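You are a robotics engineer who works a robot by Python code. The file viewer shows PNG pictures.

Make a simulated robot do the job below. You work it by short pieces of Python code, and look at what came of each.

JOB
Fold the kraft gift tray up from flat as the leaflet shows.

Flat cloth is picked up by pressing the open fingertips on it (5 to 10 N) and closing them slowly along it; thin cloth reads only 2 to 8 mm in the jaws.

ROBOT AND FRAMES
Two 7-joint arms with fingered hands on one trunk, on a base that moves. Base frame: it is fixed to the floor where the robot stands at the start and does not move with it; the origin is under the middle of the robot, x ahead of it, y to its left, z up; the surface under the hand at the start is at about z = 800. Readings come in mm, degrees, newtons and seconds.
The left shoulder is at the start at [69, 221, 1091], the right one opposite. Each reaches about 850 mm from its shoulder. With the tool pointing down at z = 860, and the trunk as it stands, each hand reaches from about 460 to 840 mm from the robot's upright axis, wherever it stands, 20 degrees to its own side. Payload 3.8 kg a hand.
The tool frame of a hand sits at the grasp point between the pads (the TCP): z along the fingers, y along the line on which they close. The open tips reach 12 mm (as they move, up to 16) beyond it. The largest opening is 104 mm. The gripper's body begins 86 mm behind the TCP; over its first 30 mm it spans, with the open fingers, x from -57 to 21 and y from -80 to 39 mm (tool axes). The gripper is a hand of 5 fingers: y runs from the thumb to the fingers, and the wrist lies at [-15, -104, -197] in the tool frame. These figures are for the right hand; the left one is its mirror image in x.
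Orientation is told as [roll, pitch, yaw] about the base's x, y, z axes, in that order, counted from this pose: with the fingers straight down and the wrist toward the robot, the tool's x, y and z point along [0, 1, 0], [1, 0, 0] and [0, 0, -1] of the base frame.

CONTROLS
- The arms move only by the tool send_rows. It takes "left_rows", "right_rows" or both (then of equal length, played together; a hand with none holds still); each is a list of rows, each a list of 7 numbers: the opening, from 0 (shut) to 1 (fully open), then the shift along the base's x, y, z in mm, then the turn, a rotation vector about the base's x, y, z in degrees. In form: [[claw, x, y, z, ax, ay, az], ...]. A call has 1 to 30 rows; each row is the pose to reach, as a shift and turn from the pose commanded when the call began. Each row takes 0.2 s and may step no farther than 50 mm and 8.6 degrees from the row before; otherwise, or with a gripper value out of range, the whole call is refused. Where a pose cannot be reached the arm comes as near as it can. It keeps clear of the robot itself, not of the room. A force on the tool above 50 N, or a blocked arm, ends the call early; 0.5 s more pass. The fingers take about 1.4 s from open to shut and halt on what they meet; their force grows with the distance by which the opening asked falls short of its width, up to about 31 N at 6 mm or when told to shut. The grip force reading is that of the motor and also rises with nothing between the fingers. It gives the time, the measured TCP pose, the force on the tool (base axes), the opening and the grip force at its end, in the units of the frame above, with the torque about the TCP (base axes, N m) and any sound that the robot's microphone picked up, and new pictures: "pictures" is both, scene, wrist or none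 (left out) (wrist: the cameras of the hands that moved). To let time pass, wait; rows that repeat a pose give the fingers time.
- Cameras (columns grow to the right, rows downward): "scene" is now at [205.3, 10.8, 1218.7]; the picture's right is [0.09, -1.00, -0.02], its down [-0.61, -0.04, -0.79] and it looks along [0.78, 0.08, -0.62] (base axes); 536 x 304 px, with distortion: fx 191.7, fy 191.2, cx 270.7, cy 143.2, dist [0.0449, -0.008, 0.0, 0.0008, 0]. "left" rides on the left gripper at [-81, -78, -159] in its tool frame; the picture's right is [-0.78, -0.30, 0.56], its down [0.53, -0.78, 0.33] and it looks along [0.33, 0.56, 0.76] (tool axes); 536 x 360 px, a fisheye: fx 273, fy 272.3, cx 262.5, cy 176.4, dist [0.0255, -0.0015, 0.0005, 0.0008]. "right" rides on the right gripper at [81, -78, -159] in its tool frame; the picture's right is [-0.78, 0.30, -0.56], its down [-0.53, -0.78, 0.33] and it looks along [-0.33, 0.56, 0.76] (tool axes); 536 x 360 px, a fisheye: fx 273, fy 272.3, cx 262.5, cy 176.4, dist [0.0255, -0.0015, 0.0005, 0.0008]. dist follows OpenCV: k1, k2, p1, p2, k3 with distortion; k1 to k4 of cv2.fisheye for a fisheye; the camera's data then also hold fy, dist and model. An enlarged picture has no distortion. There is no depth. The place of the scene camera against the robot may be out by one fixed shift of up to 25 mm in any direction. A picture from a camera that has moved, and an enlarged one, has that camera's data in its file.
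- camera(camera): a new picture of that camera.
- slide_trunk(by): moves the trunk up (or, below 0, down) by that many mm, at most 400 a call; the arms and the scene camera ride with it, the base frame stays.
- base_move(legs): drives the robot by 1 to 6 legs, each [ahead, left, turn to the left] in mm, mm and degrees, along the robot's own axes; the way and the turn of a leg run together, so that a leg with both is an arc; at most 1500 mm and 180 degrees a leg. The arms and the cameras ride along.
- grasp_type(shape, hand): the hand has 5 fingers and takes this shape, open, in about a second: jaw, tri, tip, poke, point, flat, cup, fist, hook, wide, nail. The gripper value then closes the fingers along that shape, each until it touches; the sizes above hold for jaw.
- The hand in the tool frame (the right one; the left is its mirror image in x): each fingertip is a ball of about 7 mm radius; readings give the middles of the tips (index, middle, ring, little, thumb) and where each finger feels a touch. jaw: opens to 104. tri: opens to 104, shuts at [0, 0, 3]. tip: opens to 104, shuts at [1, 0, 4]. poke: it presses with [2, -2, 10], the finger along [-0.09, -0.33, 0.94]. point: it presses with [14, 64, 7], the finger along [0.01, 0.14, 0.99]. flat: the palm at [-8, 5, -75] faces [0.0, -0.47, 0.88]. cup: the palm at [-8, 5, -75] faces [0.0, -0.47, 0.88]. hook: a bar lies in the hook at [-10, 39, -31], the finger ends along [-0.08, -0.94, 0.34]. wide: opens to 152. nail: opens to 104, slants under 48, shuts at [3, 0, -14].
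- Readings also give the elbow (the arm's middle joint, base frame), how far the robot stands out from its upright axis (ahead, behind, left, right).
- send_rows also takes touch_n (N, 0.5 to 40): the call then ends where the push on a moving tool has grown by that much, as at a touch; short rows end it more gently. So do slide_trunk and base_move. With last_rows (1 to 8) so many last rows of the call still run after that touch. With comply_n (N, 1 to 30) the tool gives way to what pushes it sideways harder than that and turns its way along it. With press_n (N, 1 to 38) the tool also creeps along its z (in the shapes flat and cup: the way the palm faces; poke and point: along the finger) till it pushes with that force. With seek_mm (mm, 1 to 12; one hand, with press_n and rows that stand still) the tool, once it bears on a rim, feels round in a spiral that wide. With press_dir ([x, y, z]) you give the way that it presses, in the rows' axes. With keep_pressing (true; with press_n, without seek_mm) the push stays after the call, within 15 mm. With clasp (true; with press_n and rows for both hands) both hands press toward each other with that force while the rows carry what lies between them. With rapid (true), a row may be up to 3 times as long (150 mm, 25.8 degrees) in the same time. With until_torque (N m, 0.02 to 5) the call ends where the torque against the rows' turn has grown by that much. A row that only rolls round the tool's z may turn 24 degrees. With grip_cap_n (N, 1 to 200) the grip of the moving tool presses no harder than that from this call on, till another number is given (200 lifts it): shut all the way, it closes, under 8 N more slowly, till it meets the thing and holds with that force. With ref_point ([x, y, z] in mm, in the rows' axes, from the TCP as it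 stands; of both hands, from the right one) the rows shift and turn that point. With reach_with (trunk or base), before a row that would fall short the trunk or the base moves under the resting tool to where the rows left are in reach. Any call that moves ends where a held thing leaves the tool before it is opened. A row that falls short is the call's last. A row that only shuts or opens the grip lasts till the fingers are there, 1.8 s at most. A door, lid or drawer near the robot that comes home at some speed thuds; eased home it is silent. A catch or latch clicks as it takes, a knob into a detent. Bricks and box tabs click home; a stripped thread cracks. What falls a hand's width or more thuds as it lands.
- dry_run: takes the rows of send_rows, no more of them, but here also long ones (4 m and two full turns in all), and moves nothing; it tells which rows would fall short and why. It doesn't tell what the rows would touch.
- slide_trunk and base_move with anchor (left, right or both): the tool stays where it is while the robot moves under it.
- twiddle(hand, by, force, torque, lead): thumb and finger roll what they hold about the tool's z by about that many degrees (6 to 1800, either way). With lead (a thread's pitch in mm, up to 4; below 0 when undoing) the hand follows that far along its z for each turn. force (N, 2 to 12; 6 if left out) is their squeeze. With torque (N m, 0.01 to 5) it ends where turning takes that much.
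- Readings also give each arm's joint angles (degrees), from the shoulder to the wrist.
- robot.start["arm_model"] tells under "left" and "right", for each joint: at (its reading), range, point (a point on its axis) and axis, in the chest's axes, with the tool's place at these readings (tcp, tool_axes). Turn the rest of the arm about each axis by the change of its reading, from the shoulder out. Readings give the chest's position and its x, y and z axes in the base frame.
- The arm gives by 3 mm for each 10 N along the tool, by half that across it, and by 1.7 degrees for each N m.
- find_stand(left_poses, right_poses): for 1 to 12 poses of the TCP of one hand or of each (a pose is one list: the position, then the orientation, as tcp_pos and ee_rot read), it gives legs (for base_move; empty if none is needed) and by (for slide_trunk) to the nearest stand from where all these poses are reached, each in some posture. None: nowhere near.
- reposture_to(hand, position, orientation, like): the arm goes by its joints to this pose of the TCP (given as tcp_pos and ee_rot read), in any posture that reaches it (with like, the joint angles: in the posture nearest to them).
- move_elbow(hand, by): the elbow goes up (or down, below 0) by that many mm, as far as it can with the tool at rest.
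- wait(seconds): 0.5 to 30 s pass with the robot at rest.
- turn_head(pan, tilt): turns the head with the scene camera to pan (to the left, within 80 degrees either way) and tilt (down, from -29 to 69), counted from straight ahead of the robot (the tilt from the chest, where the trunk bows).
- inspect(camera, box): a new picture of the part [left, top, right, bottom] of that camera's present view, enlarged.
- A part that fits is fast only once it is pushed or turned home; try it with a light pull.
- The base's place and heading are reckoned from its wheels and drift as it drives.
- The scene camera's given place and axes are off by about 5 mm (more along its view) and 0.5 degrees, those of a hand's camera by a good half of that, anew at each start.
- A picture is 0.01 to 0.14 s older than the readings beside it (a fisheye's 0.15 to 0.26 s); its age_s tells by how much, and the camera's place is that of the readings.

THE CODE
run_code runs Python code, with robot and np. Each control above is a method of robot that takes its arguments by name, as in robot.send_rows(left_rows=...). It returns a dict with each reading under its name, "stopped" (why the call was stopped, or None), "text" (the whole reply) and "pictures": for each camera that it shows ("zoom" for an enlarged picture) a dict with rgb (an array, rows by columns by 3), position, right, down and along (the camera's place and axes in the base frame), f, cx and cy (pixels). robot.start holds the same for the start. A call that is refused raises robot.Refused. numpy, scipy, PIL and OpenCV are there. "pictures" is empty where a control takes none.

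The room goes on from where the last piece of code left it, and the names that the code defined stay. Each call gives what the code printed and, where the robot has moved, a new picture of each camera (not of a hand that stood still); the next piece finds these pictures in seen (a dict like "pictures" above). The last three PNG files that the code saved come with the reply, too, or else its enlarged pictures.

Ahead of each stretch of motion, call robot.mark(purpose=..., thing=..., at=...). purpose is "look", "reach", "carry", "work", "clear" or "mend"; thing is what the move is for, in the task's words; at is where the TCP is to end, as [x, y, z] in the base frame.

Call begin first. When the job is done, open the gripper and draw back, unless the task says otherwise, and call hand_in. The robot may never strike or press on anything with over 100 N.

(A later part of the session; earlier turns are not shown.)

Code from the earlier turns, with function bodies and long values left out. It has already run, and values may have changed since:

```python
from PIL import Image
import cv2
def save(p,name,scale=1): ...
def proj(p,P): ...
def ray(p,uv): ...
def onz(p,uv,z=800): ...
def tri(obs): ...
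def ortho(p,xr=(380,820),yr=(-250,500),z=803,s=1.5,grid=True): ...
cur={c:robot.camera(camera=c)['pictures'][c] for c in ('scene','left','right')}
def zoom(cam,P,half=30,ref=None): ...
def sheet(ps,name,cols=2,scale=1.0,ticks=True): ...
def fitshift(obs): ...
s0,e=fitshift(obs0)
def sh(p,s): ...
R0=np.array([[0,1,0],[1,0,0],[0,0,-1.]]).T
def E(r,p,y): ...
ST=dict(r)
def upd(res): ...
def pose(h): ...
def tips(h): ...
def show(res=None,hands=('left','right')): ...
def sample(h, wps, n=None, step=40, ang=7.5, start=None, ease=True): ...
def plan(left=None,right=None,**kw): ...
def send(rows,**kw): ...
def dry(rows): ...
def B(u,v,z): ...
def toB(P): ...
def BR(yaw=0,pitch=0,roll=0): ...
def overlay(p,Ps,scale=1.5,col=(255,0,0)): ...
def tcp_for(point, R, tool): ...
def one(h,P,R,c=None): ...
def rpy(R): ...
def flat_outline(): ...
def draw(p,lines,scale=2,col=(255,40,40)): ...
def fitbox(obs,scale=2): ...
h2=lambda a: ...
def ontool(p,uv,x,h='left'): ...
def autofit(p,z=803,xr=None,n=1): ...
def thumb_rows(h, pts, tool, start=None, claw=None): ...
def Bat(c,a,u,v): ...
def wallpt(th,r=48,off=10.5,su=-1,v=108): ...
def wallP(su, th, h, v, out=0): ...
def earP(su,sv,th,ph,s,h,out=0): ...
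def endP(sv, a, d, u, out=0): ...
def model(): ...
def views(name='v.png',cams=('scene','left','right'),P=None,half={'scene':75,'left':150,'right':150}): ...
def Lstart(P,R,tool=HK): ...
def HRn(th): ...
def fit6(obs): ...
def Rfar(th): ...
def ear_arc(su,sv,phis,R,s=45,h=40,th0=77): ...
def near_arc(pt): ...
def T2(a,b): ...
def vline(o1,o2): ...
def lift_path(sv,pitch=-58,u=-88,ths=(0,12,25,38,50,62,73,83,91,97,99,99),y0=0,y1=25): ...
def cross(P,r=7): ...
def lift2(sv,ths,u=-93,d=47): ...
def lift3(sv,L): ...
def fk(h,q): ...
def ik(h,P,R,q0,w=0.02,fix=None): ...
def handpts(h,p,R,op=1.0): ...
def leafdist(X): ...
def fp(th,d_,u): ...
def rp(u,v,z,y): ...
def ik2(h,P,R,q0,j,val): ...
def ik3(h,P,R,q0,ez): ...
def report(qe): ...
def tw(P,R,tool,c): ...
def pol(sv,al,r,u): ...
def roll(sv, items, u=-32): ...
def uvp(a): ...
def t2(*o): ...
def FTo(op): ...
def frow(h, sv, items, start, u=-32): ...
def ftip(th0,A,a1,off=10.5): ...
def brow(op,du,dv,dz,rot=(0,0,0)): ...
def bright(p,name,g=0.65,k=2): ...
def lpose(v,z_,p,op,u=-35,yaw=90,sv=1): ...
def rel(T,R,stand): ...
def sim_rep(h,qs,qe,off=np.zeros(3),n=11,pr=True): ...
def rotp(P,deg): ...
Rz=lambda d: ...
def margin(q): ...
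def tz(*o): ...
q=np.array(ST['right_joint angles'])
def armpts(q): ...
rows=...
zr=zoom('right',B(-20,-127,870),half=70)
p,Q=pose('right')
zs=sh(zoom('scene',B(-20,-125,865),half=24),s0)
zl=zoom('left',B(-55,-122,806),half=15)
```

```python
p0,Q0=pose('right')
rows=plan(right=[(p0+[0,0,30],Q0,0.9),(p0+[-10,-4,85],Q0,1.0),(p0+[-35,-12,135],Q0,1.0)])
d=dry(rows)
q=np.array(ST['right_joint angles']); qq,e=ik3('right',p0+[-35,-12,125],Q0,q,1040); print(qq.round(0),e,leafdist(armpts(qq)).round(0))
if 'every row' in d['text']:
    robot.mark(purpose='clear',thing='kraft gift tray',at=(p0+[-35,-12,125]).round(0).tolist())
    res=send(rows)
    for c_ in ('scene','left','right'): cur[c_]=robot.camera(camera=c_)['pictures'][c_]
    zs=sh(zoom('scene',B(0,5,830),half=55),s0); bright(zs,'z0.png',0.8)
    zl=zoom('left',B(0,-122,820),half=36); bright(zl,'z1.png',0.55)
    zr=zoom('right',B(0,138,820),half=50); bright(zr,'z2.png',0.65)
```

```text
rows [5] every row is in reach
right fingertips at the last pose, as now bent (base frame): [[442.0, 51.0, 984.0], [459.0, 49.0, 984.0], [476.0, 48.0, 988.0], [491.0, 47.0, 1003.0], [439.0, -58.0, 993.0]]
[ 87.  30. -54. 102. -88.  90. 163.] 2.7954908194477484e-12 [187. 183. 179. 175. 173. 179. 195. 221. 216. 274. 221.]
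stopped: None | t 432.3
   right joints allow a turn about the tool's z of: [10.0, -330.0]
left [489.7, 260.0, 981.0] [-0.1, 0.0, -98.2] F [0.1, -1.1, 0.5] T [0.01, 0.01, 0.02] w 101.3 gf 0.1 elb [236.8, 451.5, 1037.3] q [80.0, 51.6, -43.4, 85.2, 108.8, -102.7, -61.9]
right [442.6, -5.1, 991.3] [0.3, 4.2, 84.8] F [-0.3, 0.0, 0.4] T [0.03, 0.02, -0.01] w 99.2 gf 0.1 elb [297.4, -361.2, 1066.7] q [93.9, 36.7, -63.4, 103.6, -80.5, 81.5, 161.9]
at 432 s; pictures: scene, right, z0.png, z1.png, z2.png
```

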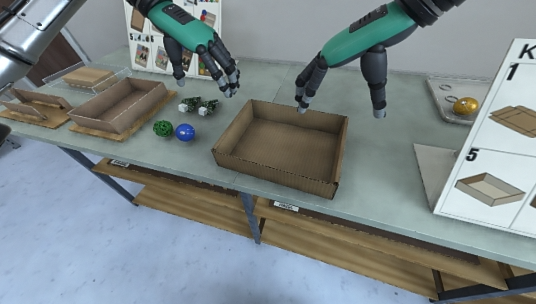

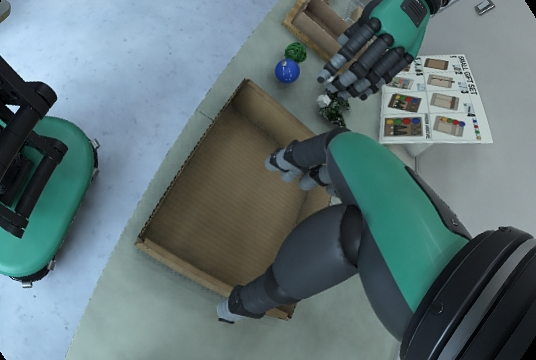

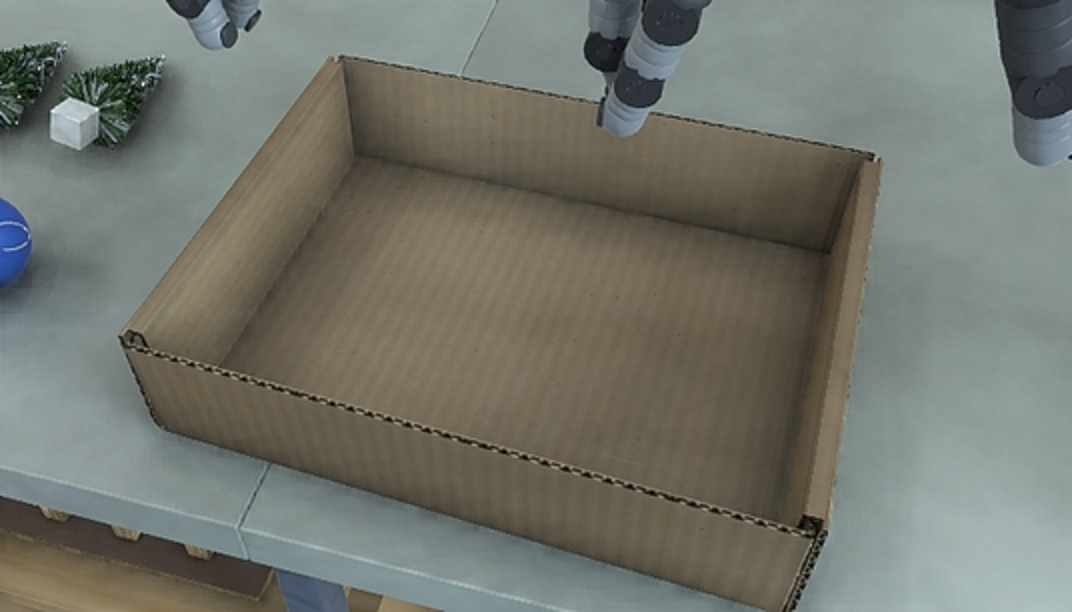

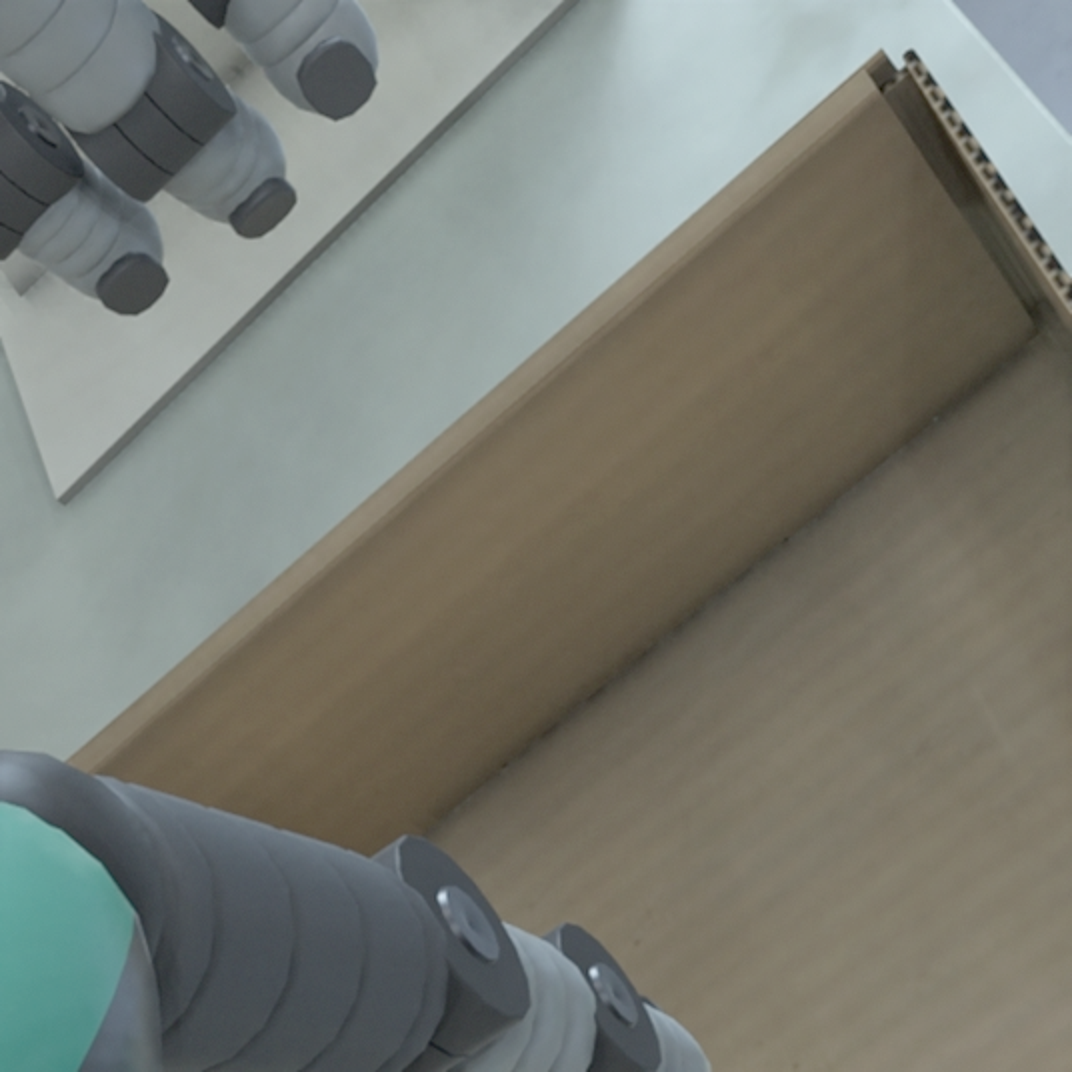

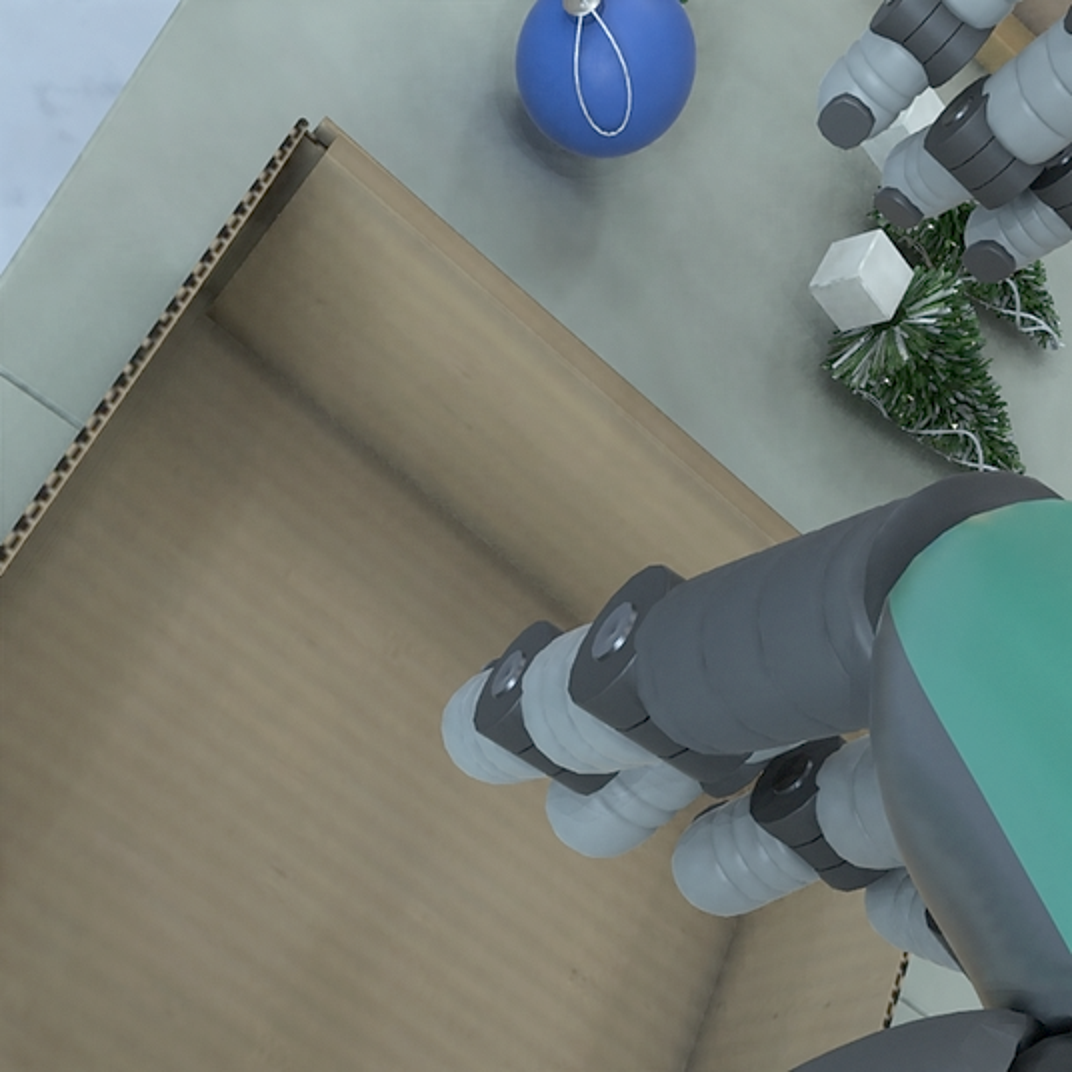

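```python
res=upd(robot.wait(seconds=3)); show(res)
for c_ in ('scene','left','right'): cur[c_]=robot.camera(camera=c_)['pictures'][c_]
a=robot.start['pictures']['scene']; b=cur['scene']
# warp the first picture to the present view through the table plane
H,W=b['rgb'].shape[:2]; k=2
uu,vv=np.meshgrid((np.arange(W*k)+.5)/k-.5,(np.arange(H*k)+.5)/k-.5)
g=np.array([[onz(sh(b,s0),np.array([x,y]),810.) for x in np.linspace(0,W-1,68)] for y in np.linspace(40,H-1,34)])
uv=proj(sh(a,s0),g.reshape(-1,3)).reshape(34,68,2).astype('float32')
from scipy.ndimage import map_coordinates
cy=np.clip((vv-40)/(H-41)*33,0,33); cx=np.clip(uu/(W-1)*67,0,67)
mx=map_coordinates(uv[...,0],[cy,cx],order=1).astype('float32'); my=map_coordinates(uv[...,1],[cy,cx],order=1).astype('float32')
wa=cv2.remap(np.ascontiguousarray(a['rgb']),mx,my,cv2.INTER_CUBIC)
bb=cv2.resize(np.ascontiguousarray(b['rgb']),None,fx=k,fy=k,interpolation=cv2.INTER_CUBIC)
Image.fromarray(np.vstack([wa[80:520],bb[80:520]])).save('z0.png')
zs=zoom('scene',B(0,5,825),half=60); bright(zs,'z1.png',0.8)
```

```text
stopped: None | t 435.3
left [489.5, 259.9, 981.0] [0.0, 0.0, -98.2] F [-0.3, 0.8, 0.5] T [0.03, -0.01, 0.04] w 101.3 gf 0.1 elb [236.8, 451.5, 1037.3] q [79.9, 51.6, -43.4, 85.2, 108.8, -102.7, -61.9]
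right [442.6, -5.0, 990.9] [0.4, 4.1, 84.9] F [-0.3, 0.1, 0.6] T [0.0, 0.01, 0.03] w 99.2 gf 0.0 elb [293.3, -358.3, 1067.3] q [93.9, 36.7, -63.5, 103.5, -80.5, 81.5, 161.9]
at 435 s; pictures: scene, z0.png, z1.png
```

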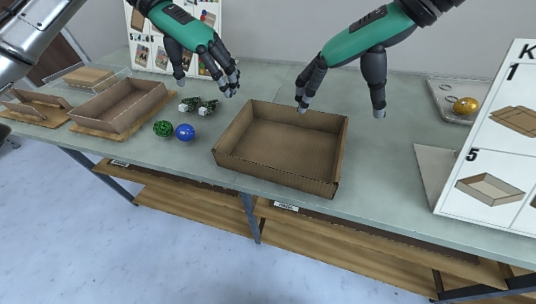

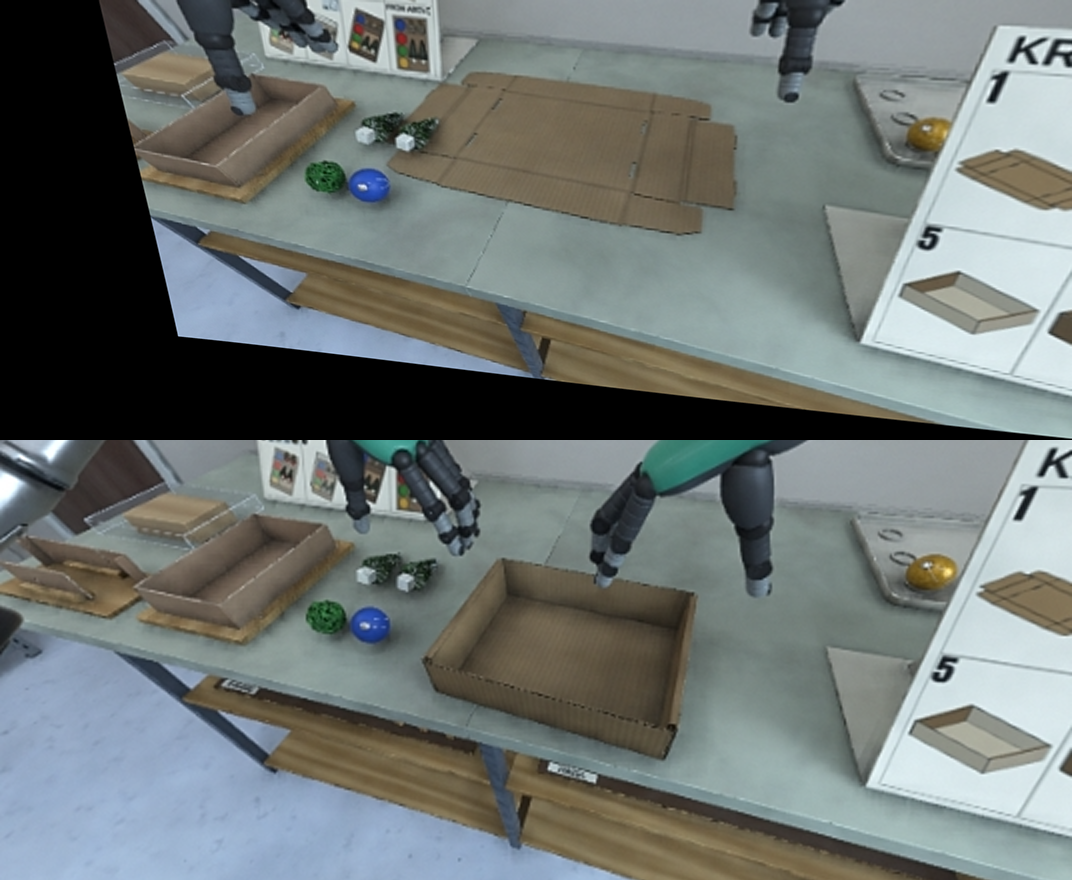

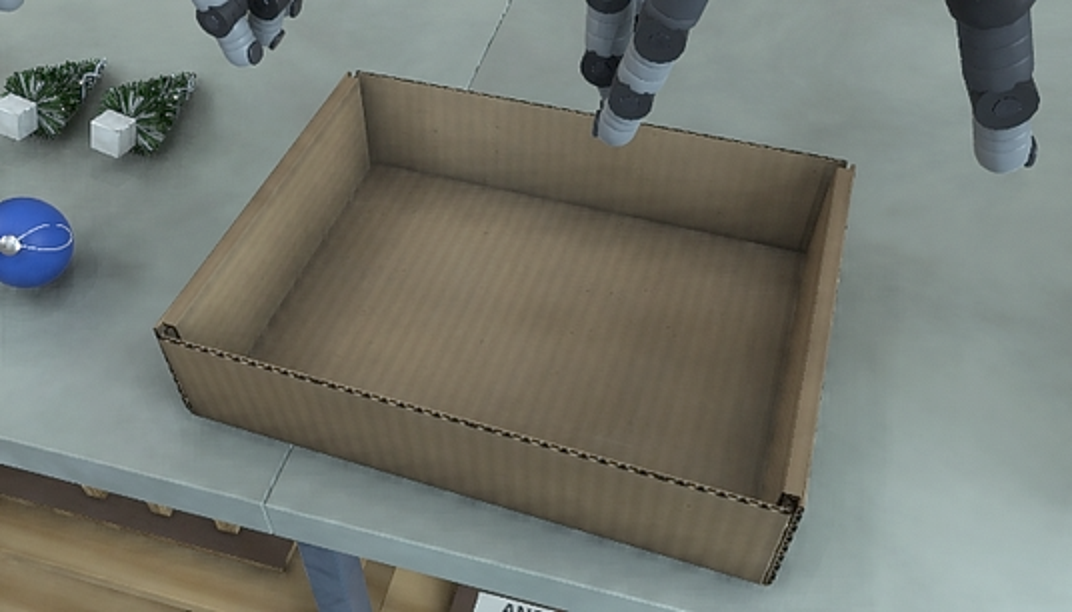

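```python
f=lambda x,y:onz(sh(b,s0),np.array([x,y+80])/2,806.)
c0=np.mean([f(495,98),f(463,144),f(644,128),f(633,173)],0); c1=B(0,12,803)
print(c0.round(0),c1.round(0),np.linalg.norm((c0-c1)[:2]).round(0))
```

```text
[676. 141. 806.] [501.  87. 803.] 183.0
at 435 s; pictures: none, as the robot has not moved
```

Request:
hand_in()

```text
Handed in.
```

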